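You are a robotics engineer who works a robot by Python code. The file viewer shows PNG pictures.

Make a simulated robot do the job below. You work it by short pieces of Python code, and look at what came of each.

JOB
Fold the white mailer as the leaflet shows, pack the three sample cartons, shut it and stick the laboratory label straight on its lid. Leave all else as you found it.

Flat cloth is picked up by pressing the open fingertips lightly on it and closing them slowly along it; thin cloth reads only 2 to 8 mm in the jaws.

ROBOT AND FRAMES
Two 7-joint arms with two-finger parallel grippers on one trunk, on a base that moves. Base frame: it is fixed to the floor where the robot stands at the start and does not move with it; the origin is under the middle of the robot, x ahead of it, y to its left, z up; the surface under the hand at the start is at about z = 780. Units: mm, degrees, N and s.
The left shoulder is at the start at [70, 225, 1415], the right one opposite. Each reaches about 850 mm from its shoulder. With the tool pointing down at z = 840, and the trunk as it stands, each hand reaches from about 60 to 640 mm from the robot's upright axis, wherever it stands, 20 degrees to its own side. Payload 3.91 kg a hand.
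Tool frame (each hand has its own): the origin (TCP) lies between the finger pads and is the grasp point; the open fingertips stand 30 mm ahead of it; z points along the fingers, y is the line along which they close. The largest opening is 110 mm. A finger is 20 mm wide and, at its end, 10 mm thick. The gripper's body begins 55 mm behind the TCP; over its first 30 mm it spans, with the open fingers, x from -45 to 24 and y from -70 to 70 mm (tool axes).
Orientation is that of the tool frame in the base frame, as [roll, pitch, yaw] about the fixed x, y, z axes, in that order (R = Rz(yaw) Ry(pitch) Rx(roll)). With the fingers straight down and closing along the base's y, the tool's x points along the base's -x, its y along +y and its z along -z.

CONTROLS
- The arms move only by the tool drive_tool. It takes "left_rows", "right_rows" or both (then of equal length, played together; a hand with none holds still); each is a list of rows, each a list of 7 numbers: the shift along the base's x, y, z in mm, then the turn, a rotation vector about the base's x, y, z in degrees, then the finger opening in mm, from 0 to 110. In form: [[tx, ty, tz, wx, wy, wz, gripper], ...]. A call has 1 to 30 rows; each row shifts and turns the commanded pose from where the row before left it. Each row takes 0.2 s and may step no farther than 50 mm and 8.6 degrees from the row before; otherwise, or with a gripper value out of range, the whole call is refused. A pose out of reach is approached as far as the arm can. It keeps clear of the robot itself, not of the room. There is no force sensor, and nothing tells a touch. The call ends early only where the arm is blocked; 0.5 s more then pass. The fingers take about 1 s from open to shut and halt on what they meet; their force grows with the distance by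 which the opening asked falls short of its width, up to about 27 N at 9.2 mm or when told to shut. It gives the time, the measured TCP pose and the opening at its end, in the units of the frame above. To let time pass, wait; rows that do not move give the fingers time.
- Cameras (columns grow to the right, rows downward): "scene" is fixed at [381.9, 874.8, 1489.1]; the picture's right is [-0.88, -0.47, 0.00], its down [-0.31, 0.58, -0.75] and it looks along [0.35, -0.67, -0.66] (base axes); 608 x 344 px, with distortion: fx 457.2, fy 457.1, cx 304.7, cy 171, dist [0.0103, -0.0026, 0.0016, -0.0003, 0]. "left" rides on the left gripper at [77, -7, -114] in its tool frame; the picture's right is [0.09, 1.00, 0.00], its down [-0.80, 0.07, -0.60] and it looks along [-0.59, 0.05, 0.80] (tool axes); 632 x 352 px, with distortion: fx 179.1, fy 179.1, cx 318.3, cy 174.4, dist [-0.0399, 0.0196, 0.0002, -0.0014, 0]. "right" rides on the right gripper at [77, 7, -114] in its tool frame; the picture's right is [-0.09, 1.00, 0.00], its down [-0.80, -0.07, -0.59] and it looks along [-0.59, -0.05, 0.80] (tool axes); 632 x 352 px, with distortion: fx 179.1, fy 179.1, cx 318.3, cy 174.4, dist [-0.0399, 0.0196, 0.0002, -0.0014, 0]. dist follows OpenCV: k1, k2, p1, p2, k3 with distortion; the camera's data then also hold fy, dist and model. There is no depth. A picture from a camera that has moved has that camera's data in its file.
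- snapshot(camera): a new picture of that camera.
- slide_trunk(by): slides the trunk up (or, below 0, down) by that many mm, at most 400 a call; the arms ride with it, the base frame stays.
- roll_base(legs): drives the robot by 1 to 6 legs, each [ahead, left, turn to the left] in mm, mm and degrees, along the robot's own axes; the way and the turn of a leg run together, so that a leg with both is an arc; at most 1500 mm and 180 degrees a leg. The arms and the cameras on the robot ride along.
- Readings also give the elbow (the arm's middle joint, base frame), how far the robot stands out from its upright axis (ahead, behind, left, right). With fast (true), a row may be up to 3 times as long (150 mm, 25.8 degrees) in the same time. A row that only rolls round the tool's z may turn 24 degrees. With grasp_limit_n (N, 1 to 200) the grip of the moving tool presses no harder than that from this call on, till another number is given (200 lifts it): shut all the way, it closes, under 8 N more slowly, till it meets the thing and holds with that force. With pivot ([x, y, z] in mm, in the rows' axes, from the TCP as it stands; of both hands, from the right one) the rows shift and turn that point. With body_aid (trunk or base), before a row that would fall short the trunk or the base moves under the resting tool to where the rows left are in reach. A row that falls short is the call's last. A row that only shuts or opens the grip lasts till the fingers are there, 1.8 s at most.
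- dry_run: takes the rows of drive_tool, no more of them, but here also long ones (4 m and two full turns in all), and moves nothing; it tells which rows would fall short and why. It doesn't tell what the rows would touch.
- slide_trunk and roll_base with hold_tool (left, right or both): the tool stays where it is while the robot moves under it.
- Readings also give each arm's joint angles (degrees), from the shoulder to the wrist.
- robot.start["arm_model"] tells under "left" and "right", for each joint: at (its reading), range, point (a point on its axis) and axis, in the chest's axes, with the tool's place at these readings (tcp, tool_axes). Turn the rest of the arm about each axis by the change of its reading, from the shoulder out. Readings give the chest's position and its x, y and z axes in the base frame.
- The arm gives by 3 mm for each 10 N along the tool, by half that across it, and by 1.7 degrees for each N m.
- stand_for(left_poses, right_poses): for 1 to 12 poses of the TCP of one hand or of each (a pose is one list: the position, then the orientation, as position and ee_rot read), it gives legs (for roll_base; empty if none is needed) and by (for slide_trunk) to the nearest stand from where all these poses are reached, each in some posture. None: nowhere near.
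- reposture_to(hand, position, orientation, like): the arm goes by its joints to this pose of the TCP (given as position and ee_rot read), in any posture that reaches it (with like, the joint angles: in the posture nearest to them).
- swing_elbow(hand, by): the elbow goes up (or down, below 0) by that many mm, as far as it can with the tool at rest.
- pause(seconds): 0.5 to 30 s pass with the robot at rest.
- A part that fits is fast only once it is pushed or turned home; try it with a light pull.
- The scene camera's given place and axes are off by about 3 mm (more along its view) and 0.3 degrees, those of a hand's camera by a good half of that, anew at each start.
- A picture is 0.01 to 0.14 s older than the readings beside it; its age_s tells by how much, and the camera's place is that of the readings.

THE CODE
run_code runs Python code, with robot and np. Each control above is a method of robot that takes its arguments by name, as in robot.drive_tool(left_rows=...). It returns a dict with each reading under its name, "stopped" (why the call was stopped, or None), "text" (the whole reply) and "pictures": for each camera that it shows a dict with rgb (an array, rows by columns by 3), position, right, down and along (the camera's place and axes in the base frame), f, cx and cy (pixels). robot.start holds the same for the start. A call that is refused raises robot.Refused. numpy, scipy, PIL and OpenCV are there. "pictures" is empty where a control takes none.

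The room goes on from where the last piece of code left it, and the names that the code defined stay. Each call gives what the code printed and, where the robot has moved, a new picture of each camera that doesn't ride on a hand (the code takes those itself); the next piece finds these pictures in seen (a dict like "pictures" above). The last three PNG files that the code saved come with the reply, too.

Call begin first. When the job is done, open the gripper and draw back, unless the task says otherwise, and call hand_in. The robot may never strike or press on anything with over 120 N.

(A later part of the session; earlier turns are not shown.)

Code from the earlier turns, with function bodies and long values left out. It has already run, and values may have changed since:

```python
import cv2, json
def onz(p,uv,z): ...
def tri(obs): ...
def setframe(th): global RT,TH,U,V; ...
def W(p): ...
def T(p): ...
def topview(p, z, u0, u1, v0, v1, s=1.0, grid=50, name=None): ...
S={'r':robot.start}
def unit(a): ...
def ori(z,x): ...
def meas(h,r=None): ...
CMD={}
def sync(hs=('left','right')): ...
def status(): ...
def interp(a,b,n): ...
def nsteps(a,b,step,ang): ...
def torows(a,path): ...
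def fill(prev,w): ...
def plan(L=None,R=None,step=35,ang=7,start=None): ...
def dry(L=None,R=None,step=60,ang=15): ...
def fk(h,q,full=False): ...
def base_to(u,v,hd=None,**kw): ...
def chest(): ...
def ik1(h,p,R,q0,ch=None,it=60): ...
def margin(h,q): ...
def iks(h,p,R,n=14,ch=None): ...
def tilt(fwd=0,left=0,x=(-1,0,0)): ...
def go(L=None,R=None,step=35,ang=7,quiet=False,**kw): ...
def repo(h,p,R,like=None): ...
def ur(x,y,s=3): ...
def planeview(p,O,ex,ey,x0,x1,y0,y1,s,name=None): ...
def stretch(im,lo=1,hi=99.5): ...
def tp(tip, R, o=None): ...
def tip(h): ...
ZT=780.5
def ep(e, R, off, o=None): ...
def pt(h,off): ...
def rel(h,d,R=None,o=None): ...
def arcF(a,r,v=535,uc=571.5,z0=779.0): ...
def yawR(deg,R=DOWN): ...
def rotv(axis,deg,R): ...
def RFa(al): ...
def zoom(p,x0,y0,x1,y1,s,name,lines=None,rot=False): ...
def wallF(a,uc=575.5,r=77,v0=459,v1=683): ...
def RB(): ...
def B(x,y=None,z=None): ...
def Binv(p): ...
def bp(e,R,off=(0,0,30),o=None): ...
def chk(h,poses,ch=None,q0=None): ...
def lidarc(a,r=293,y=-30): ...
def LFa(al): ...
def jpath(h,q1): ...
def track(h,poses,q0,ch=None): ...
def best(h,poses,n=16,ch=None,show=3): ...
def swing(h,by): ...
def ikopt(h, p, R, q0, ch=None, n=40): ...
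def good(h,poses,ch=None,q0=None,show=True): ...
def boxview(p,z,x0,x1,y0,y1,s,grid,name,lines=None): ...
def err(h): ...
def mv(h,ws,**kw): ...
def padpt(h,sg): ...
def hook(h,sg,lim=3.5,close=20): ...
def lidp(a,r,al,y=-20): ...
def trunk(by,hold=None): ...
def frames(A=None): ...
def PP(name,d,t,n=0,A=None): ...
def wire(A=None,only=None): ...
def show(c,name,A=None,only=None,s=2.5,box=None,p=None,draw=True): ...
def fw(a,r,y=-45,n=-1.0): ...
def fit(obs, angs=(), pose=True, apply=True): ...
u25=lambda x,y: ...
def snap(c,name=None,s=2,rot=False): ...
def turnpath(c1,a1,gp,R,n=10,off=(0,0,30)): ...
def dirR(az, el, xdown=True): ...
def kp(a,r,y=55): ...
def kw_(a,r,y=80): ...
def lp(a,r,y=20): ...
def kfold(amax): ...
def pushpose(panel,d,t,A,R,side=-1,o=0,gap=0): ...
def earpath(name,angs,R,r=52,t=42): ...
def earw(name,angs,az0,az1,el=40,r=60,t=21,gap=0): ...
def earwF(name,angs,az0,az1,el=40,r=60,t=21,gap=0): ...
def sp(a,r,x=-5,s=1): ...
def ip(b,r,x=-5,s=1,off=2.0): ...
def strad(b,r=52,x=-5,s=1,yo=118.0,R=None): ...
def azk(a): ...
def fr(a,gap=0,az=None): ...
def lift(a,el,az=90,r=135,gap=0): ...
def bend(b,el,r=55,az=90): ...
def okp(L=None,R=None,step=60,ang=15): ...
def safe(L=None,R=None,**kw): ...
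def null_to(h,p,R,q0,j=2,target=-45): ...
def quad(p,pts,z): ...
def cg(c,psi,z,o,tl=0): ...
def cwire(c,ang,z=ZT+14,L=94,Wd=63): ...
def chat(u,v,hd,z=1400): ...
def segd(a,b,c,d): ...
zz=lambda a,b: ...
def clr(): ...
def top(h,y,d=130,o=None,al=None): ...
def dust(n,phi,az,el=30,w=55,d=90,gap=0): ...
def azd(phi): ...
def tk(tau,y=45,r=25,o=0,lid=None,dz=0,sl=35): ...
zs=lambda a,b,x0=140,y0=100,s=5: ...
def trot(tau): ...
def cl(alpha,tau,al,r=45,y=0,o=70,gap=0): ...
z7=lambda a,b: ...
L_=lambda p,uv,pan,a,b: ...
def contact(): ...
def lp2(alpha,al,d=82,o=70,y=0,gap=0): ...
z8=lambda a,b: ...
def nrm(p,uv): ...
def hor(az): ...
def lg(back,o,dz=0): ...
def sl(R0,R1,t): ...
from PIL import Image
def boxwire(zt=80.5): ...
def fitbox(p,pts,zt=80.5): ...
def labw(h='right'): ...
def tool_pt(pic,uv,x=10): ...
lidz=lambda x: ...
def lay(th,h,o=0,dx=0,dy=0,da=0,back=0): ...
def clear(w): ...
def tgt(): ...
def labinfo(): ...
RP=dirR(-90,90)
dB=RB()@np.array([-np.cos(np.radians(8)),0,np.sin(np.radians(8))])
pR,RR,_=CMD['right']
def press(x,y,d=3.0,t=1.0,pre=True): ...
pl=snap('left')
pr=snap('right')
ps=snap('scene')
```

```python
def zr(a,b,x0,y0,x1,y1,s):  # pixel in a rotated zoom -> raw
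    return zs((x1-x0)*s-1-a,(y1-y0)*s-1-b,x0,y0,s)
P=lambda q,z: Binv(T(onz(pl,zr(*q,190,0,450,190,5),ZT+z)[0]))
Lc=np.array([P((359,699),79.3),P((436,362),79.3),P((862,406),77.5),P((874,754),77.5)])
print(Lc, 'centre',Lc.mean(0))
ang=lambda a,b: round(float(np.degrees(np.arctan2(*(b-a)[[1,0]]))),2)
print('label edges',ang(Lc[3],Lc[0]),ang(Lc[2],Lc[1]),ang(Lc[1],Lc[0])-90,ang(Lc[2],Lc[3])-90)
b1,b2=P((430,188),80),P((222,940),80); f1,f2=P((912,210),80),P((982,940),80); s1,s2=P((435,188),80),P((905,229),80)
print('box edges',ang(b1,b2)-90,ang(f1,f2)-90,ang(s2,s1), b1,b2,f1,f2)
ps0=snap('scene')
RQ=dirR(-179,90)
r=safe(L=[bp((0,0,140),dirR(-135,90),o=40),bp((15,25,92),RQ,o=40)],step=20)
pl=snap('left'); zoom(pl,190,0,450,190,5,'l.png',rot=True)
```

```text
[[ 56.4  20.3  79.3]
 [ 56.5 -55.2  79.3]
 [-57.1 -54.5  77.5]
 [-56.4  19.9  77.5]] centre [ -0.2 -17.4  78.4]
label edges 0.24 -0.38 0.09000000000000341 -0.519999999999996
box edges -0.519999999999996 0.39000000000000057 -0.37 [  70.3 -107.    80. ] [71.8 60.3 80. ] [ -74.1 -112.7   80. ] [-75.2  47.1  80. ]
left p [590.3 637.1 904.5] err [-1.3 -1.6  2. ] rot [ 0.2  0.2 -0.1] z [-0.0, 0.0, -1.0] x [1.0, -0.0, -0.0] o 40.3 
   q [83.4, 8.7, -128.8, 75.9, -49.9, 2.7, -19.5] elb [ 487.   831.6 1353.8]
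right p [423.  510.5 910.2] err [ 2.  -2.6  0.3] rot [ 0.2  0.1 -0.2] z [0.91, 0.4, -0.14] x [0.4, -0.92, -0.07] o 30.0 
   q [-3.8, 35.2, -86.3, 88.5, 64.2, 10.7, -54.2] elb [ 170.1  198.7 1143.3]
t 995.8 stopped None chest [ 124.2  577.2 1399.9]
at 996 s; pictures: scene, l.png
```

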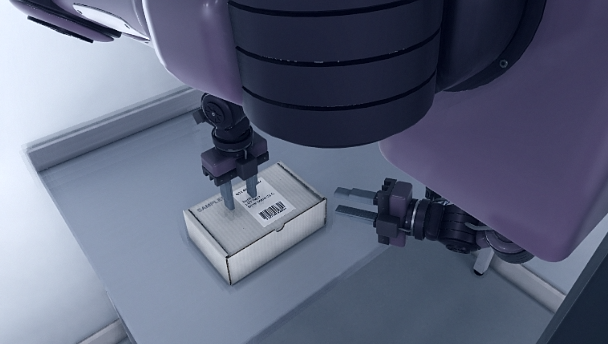

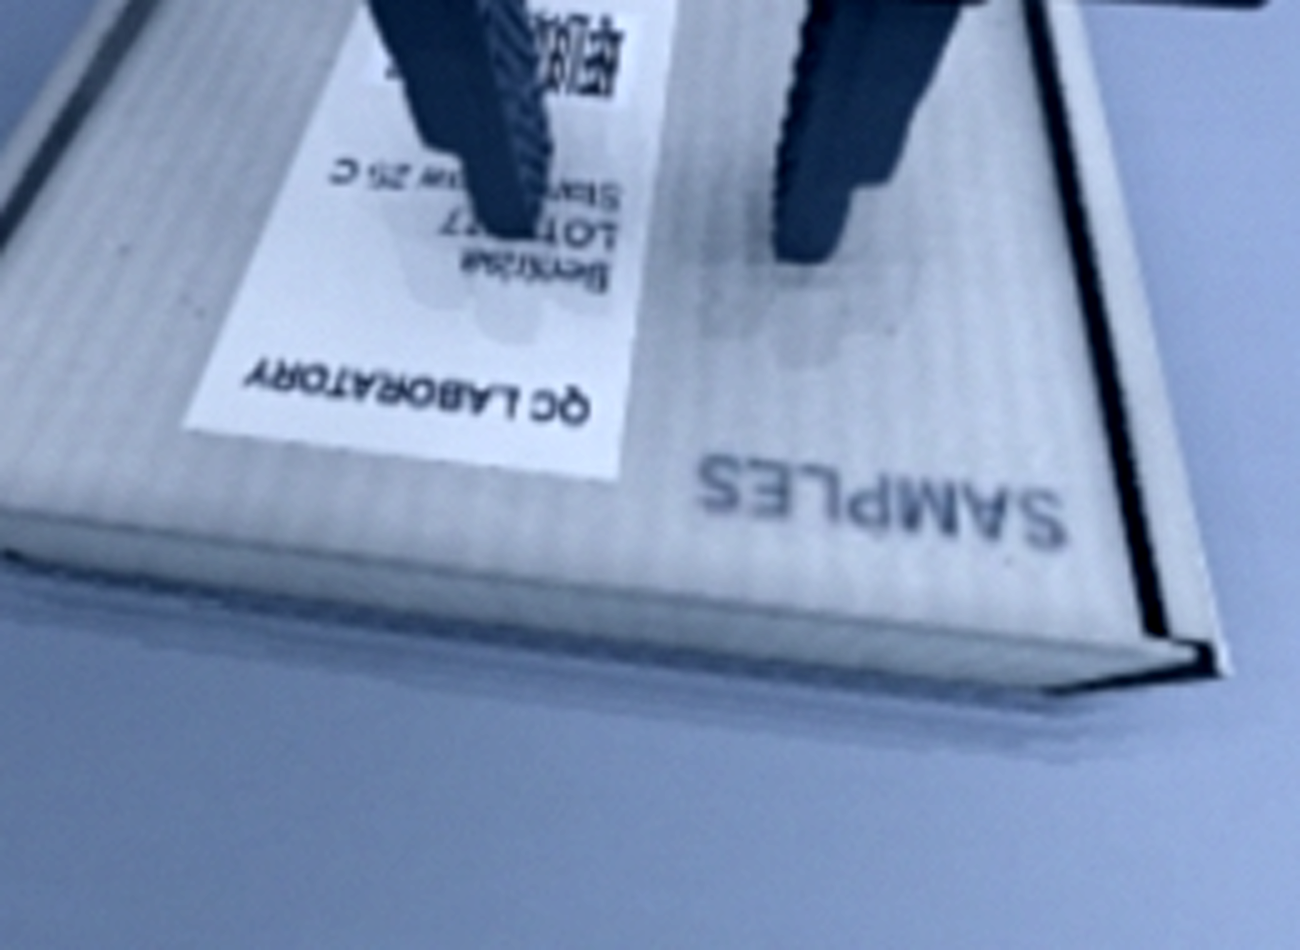

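```python
r=safe(L=[bp((1,25,83),RQ,o=40),bp((1,25,75.5),RQ,o=40)],step=3,quiet=True)
S['r']=robot.pause(seconds=0.5); print('tip',Binv(tip('left')))
pl0=snap('left'); zoom(pl0,190,0,450,190,5,'l0.png',rot=True)
p,R,o=CMD['left']
r=go(L=[(p,R,45)],quiet=True); S['r']=robot.pause(seconds=0.8); print('tip',Binv(tip('left')),S['r']['left_opening'])
pl1=snap('left'); zoom(pl1,190,0,450,190,5,'l1.png',rot=True)
r=safe(L=[bp((1,25,90),RQ,o=45)],step=5)
ps=snap('scene'); zoom(ps,170,145,340,295,7.5,'a.png')
```

```text
tip [ 0.6 24.2 77.1]
tip [ 0.8 24.6 77.1] 45.6
left p [577.2 637.1 902. ] err [-0.4 -1.8  1.5] rot [ 0.1  0.2 -0. ] z [-0.0, 0.0, -1.0] x [1.0, 0.0, -0.0] o 45.4 
   q [79.0, 12.5, -121.8, 77.5, -54.5, -3.5, -22.7] elb [ 481.   850.8 1331.1]
right p [421.6 510.1 908.9] err [ 0.7 -3.  -1. ] rot [ 0.2  0.1 -0.2] z [0.91, 0.4, -0.14] x [0.4, -0.92, -0.07] o 30.0 
   q [-3.9, 35.1, -86.3, 88.2, 64.2, 10.8, -54.1] elb [ 174.8  195.9 1146.5]
t 1000.9 stopped None chest [ 123.   577.2 1400.6]
at 1001 s; pictures: scene, l0.png, l1.png, a.png
```

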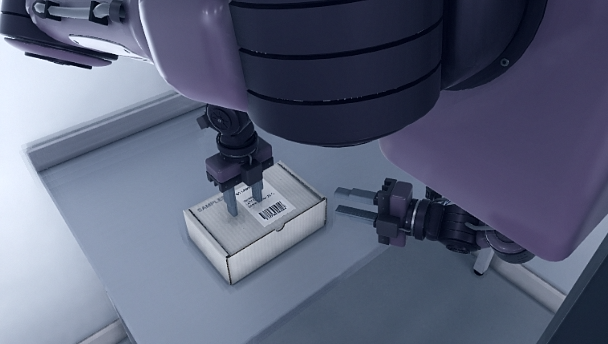

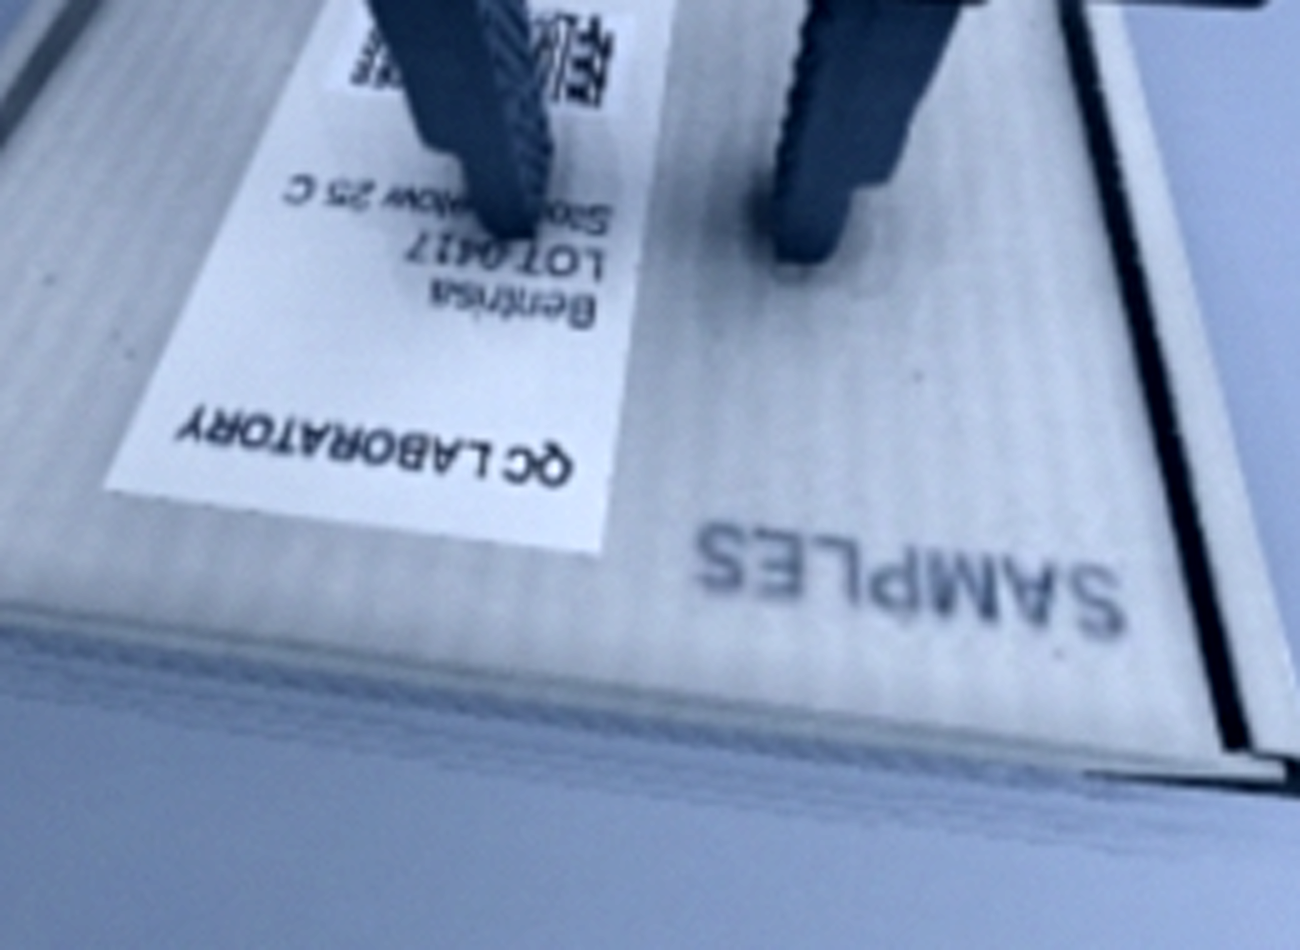

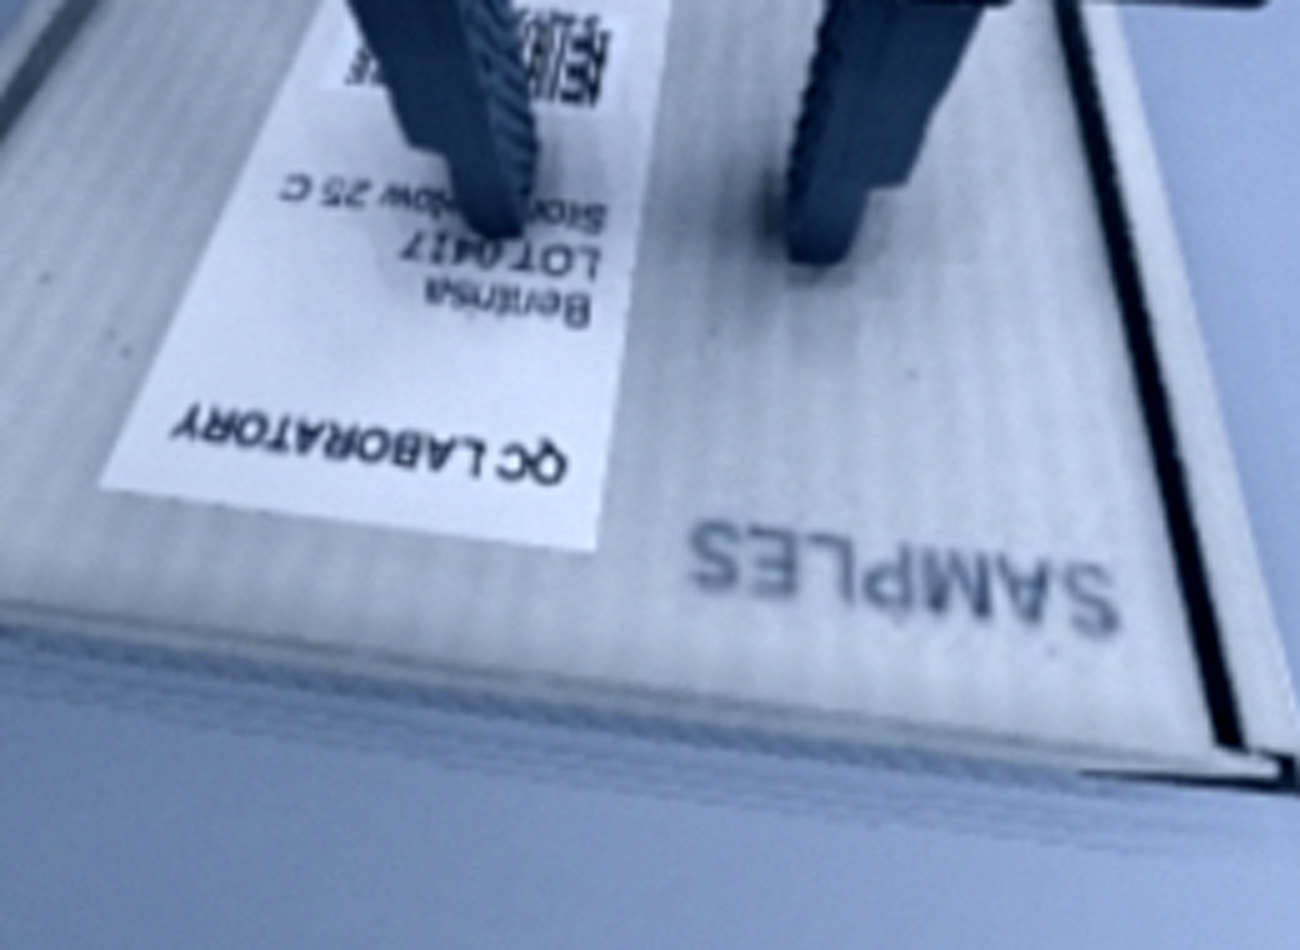

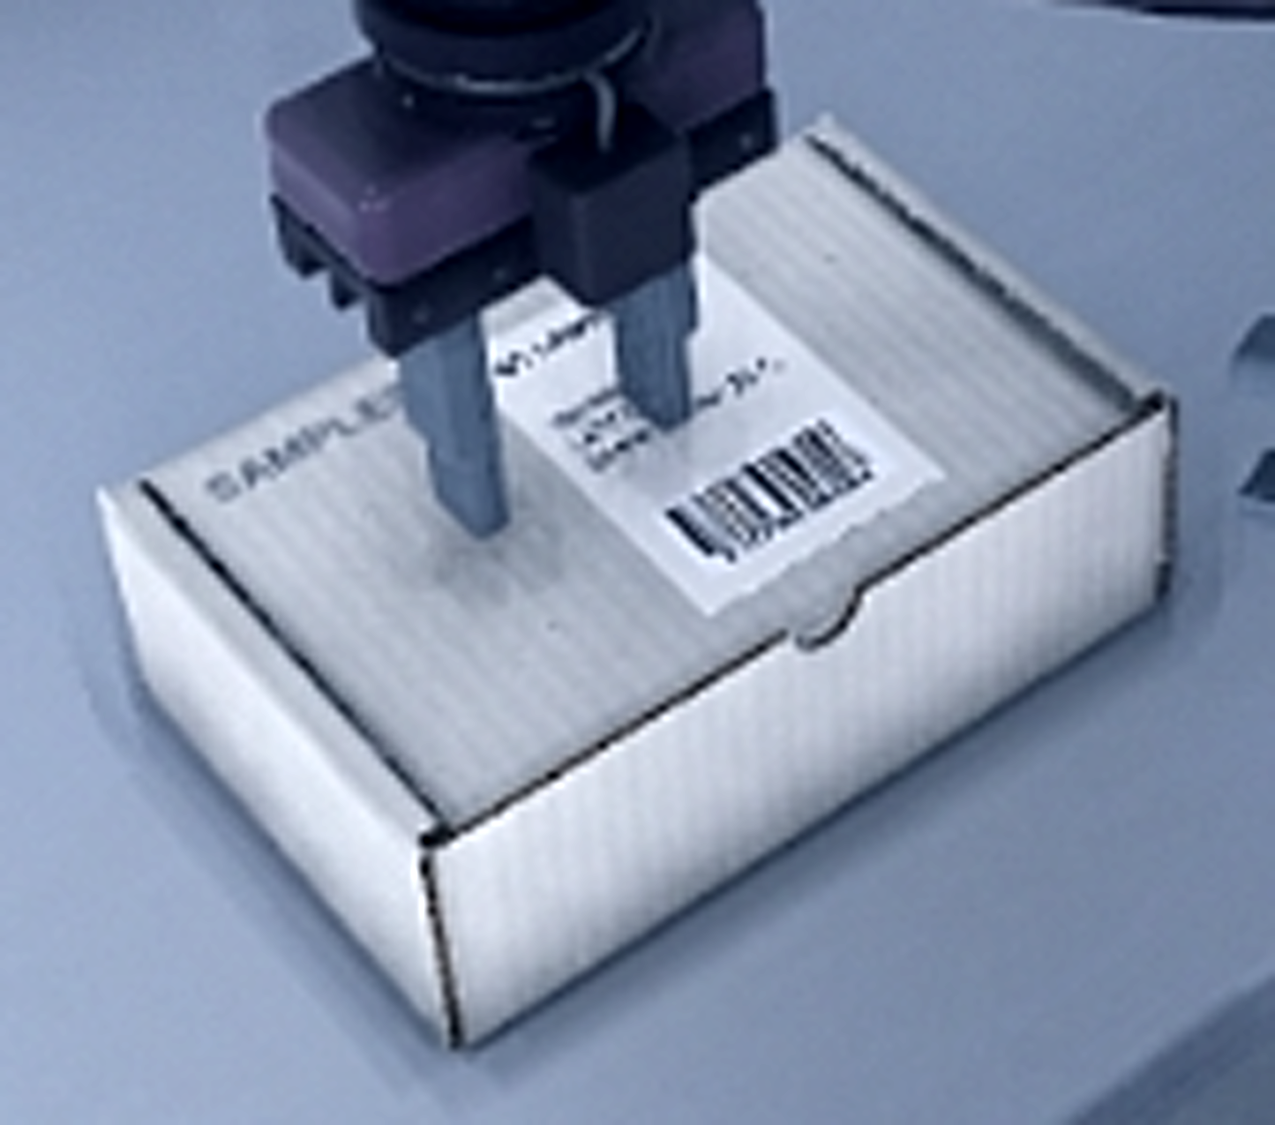

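```python
r=safe(L=[bp((1,25,130),RQ,o=45),bp((-20,60,200),dirR(-130,85),o=110),bp((-110,150,230),dirR(-80,78),o=110)],step=25,quiet=True)
pR,RR,_=CMD['right']
r=safe(R=[(pR+[-15,-60,60],RR,30),(pR+[-15,-120,110],RR,110)],step=25)
base_to(20,300); CMD['left'][2]=110; CMD['right'][2]=110
S['r']=robot.pause(seconds=5); status()
ps=snap('scene')
p0=robot.start['pictures']['scene']
im=np.concatenate([cv2.resize(p0['rgb'],None,fx=2,fy=2,interpolation=cv2.INTER_CUBIC),cv2.resize(ps['rgb'],None,fx=2,fy=2,interpolation=cv2.INTER_CUBIC)],0)
Image.fromarray(im).save('cmp.png')
zoom(ps,170,145,340,295,7.5,'a.png')
```

```text
left p [ 466.2  768.9 1041.4] err [-1.6 -3.1  1.6] rot [-0.1 -0.  -0.2] z [0.03, -0.21, -0.98] x [-0.15, 0.97, -0.21] o 110.1 
   q [79.9, 66.3, -101.3, 127.1, -64.4, -10.9, 65.6] elb [ 328.7 1066.6 1372.8]
right p [ 405.9  391.1 1019.4] err [-0.1 -1.9 -0.5] rot [0.  0.1 0.1] z [0.9, 0.41, -0.14] x [0.4, -0.91, -0.06] o 109.9 
   q [-7.0, 66.9, -87.0, 117.8, 67.4, 12.5, -52.3] elb [ 173.7   81.6 1266.3]
t 1007.7 stopped None chest [ 123.4  578.9 1398.3]
base [ 20.8 297.1] -20.5 None
left p [ 366.2  489.1 1041.9] err [ 0.1  1.1 -0.6] rot [-0.1 -0.   0. ] z [0.03, -0.21, -0.98] x [-0.16, 0.97, -0.21] o 110.1 
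   q [79.9, 66.3, -101.3, 127.1, -64.4, -10.9, 65.6] elb [ 223.9  787.7 1373.4]
right p [ 307.4  109.7 1019.9] err [0.1 1.7 0.5] rot [-0.1 -0.   0. ] z [0.9, 0.41, -0.14] x [0.41, -0.91, -0.06] o 109.9 
   q [-7.0, 66.9, -87.0, 117.7, 67.4, 12.5, -52.2] elb [  79.6 -196.5 1267.8]
t 1015.3 stopped None chest [  23.4  295.4 1399.4]
at 1015 s; pictures: scene, cmp.png, a.png
```

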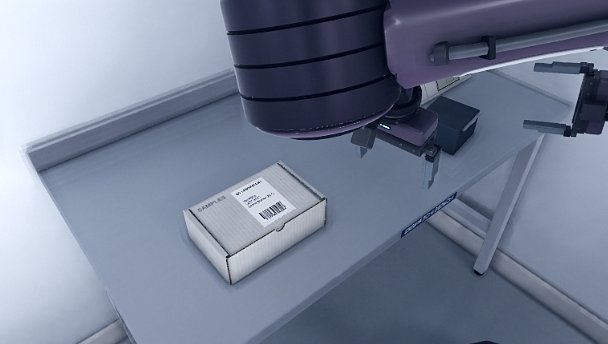

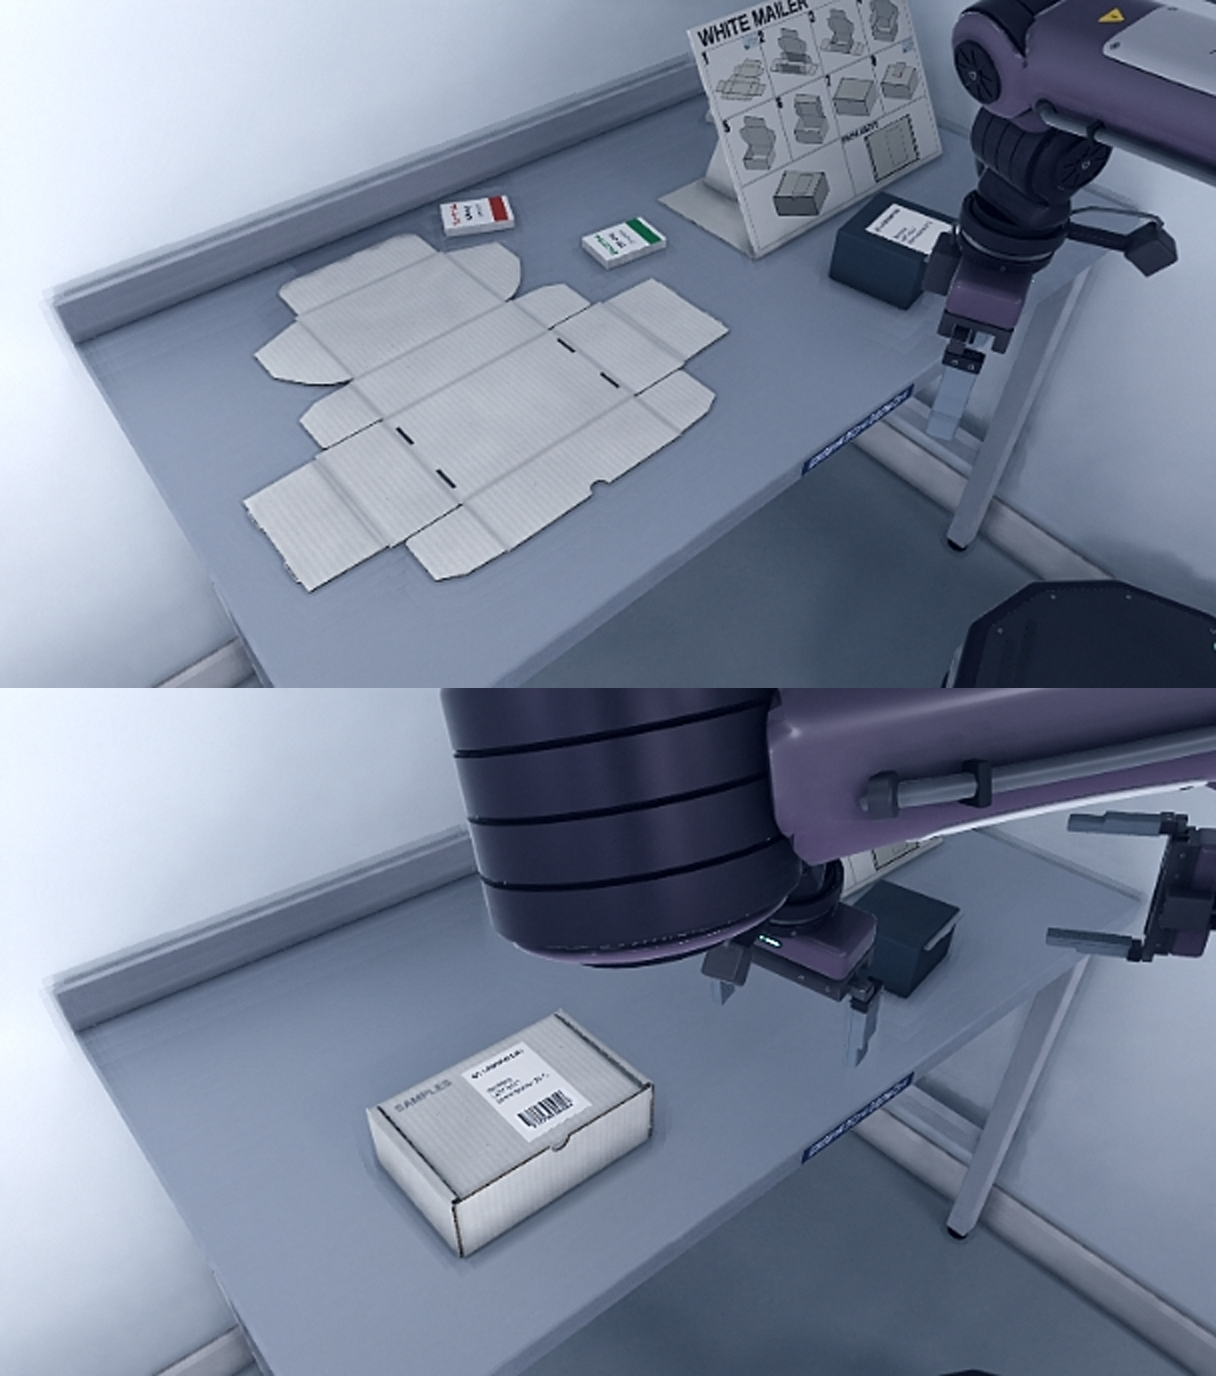

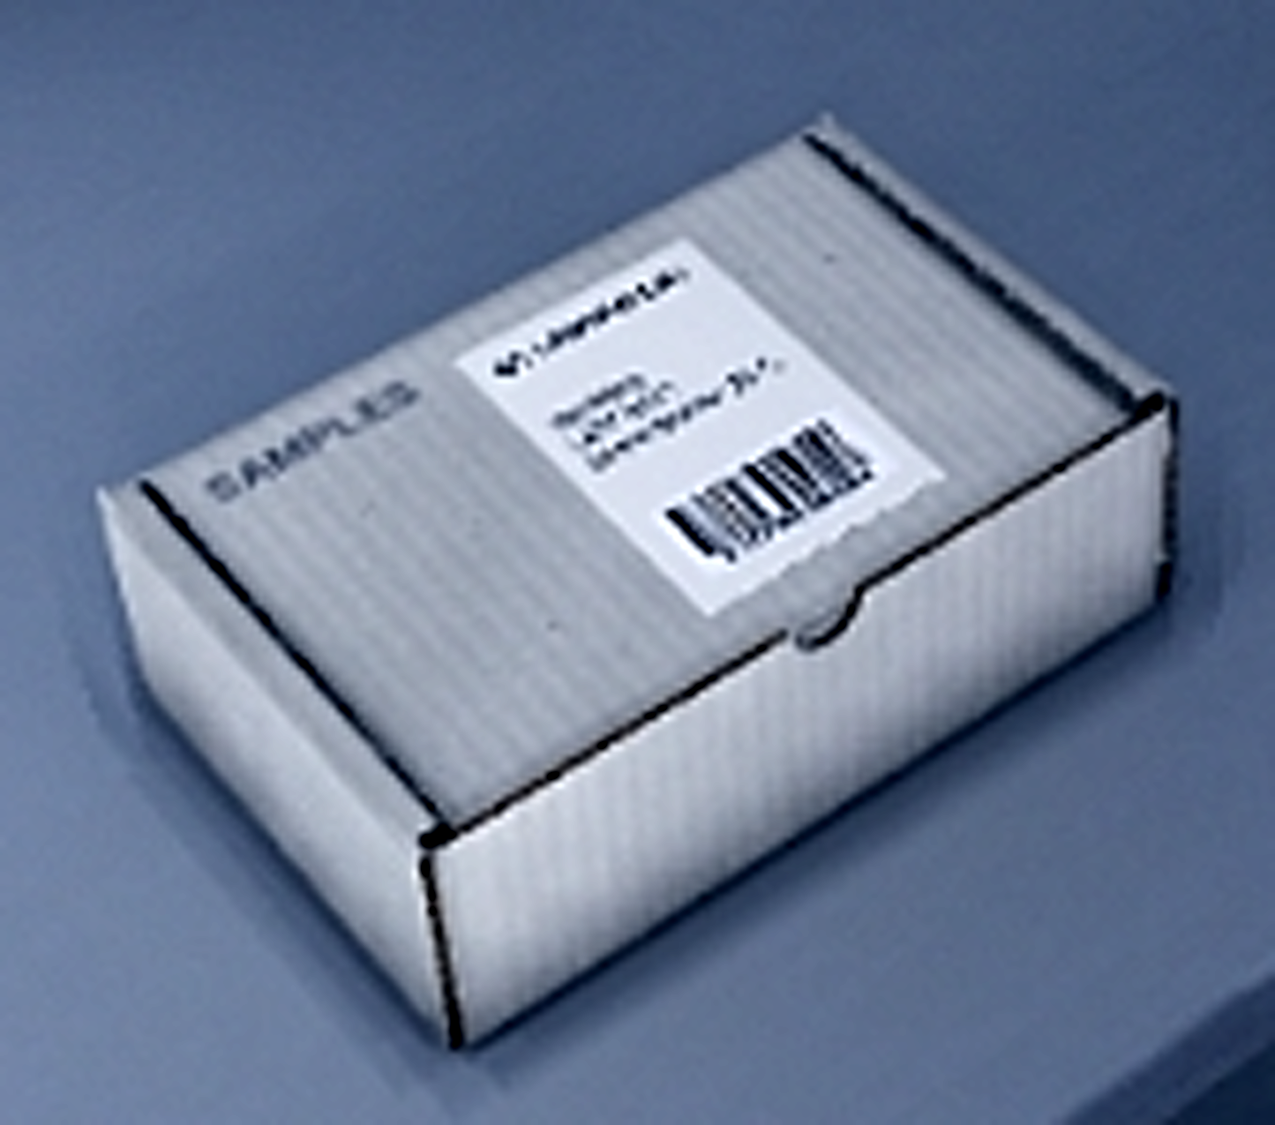

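Request:
hand_in()

```text
Handed in.
```

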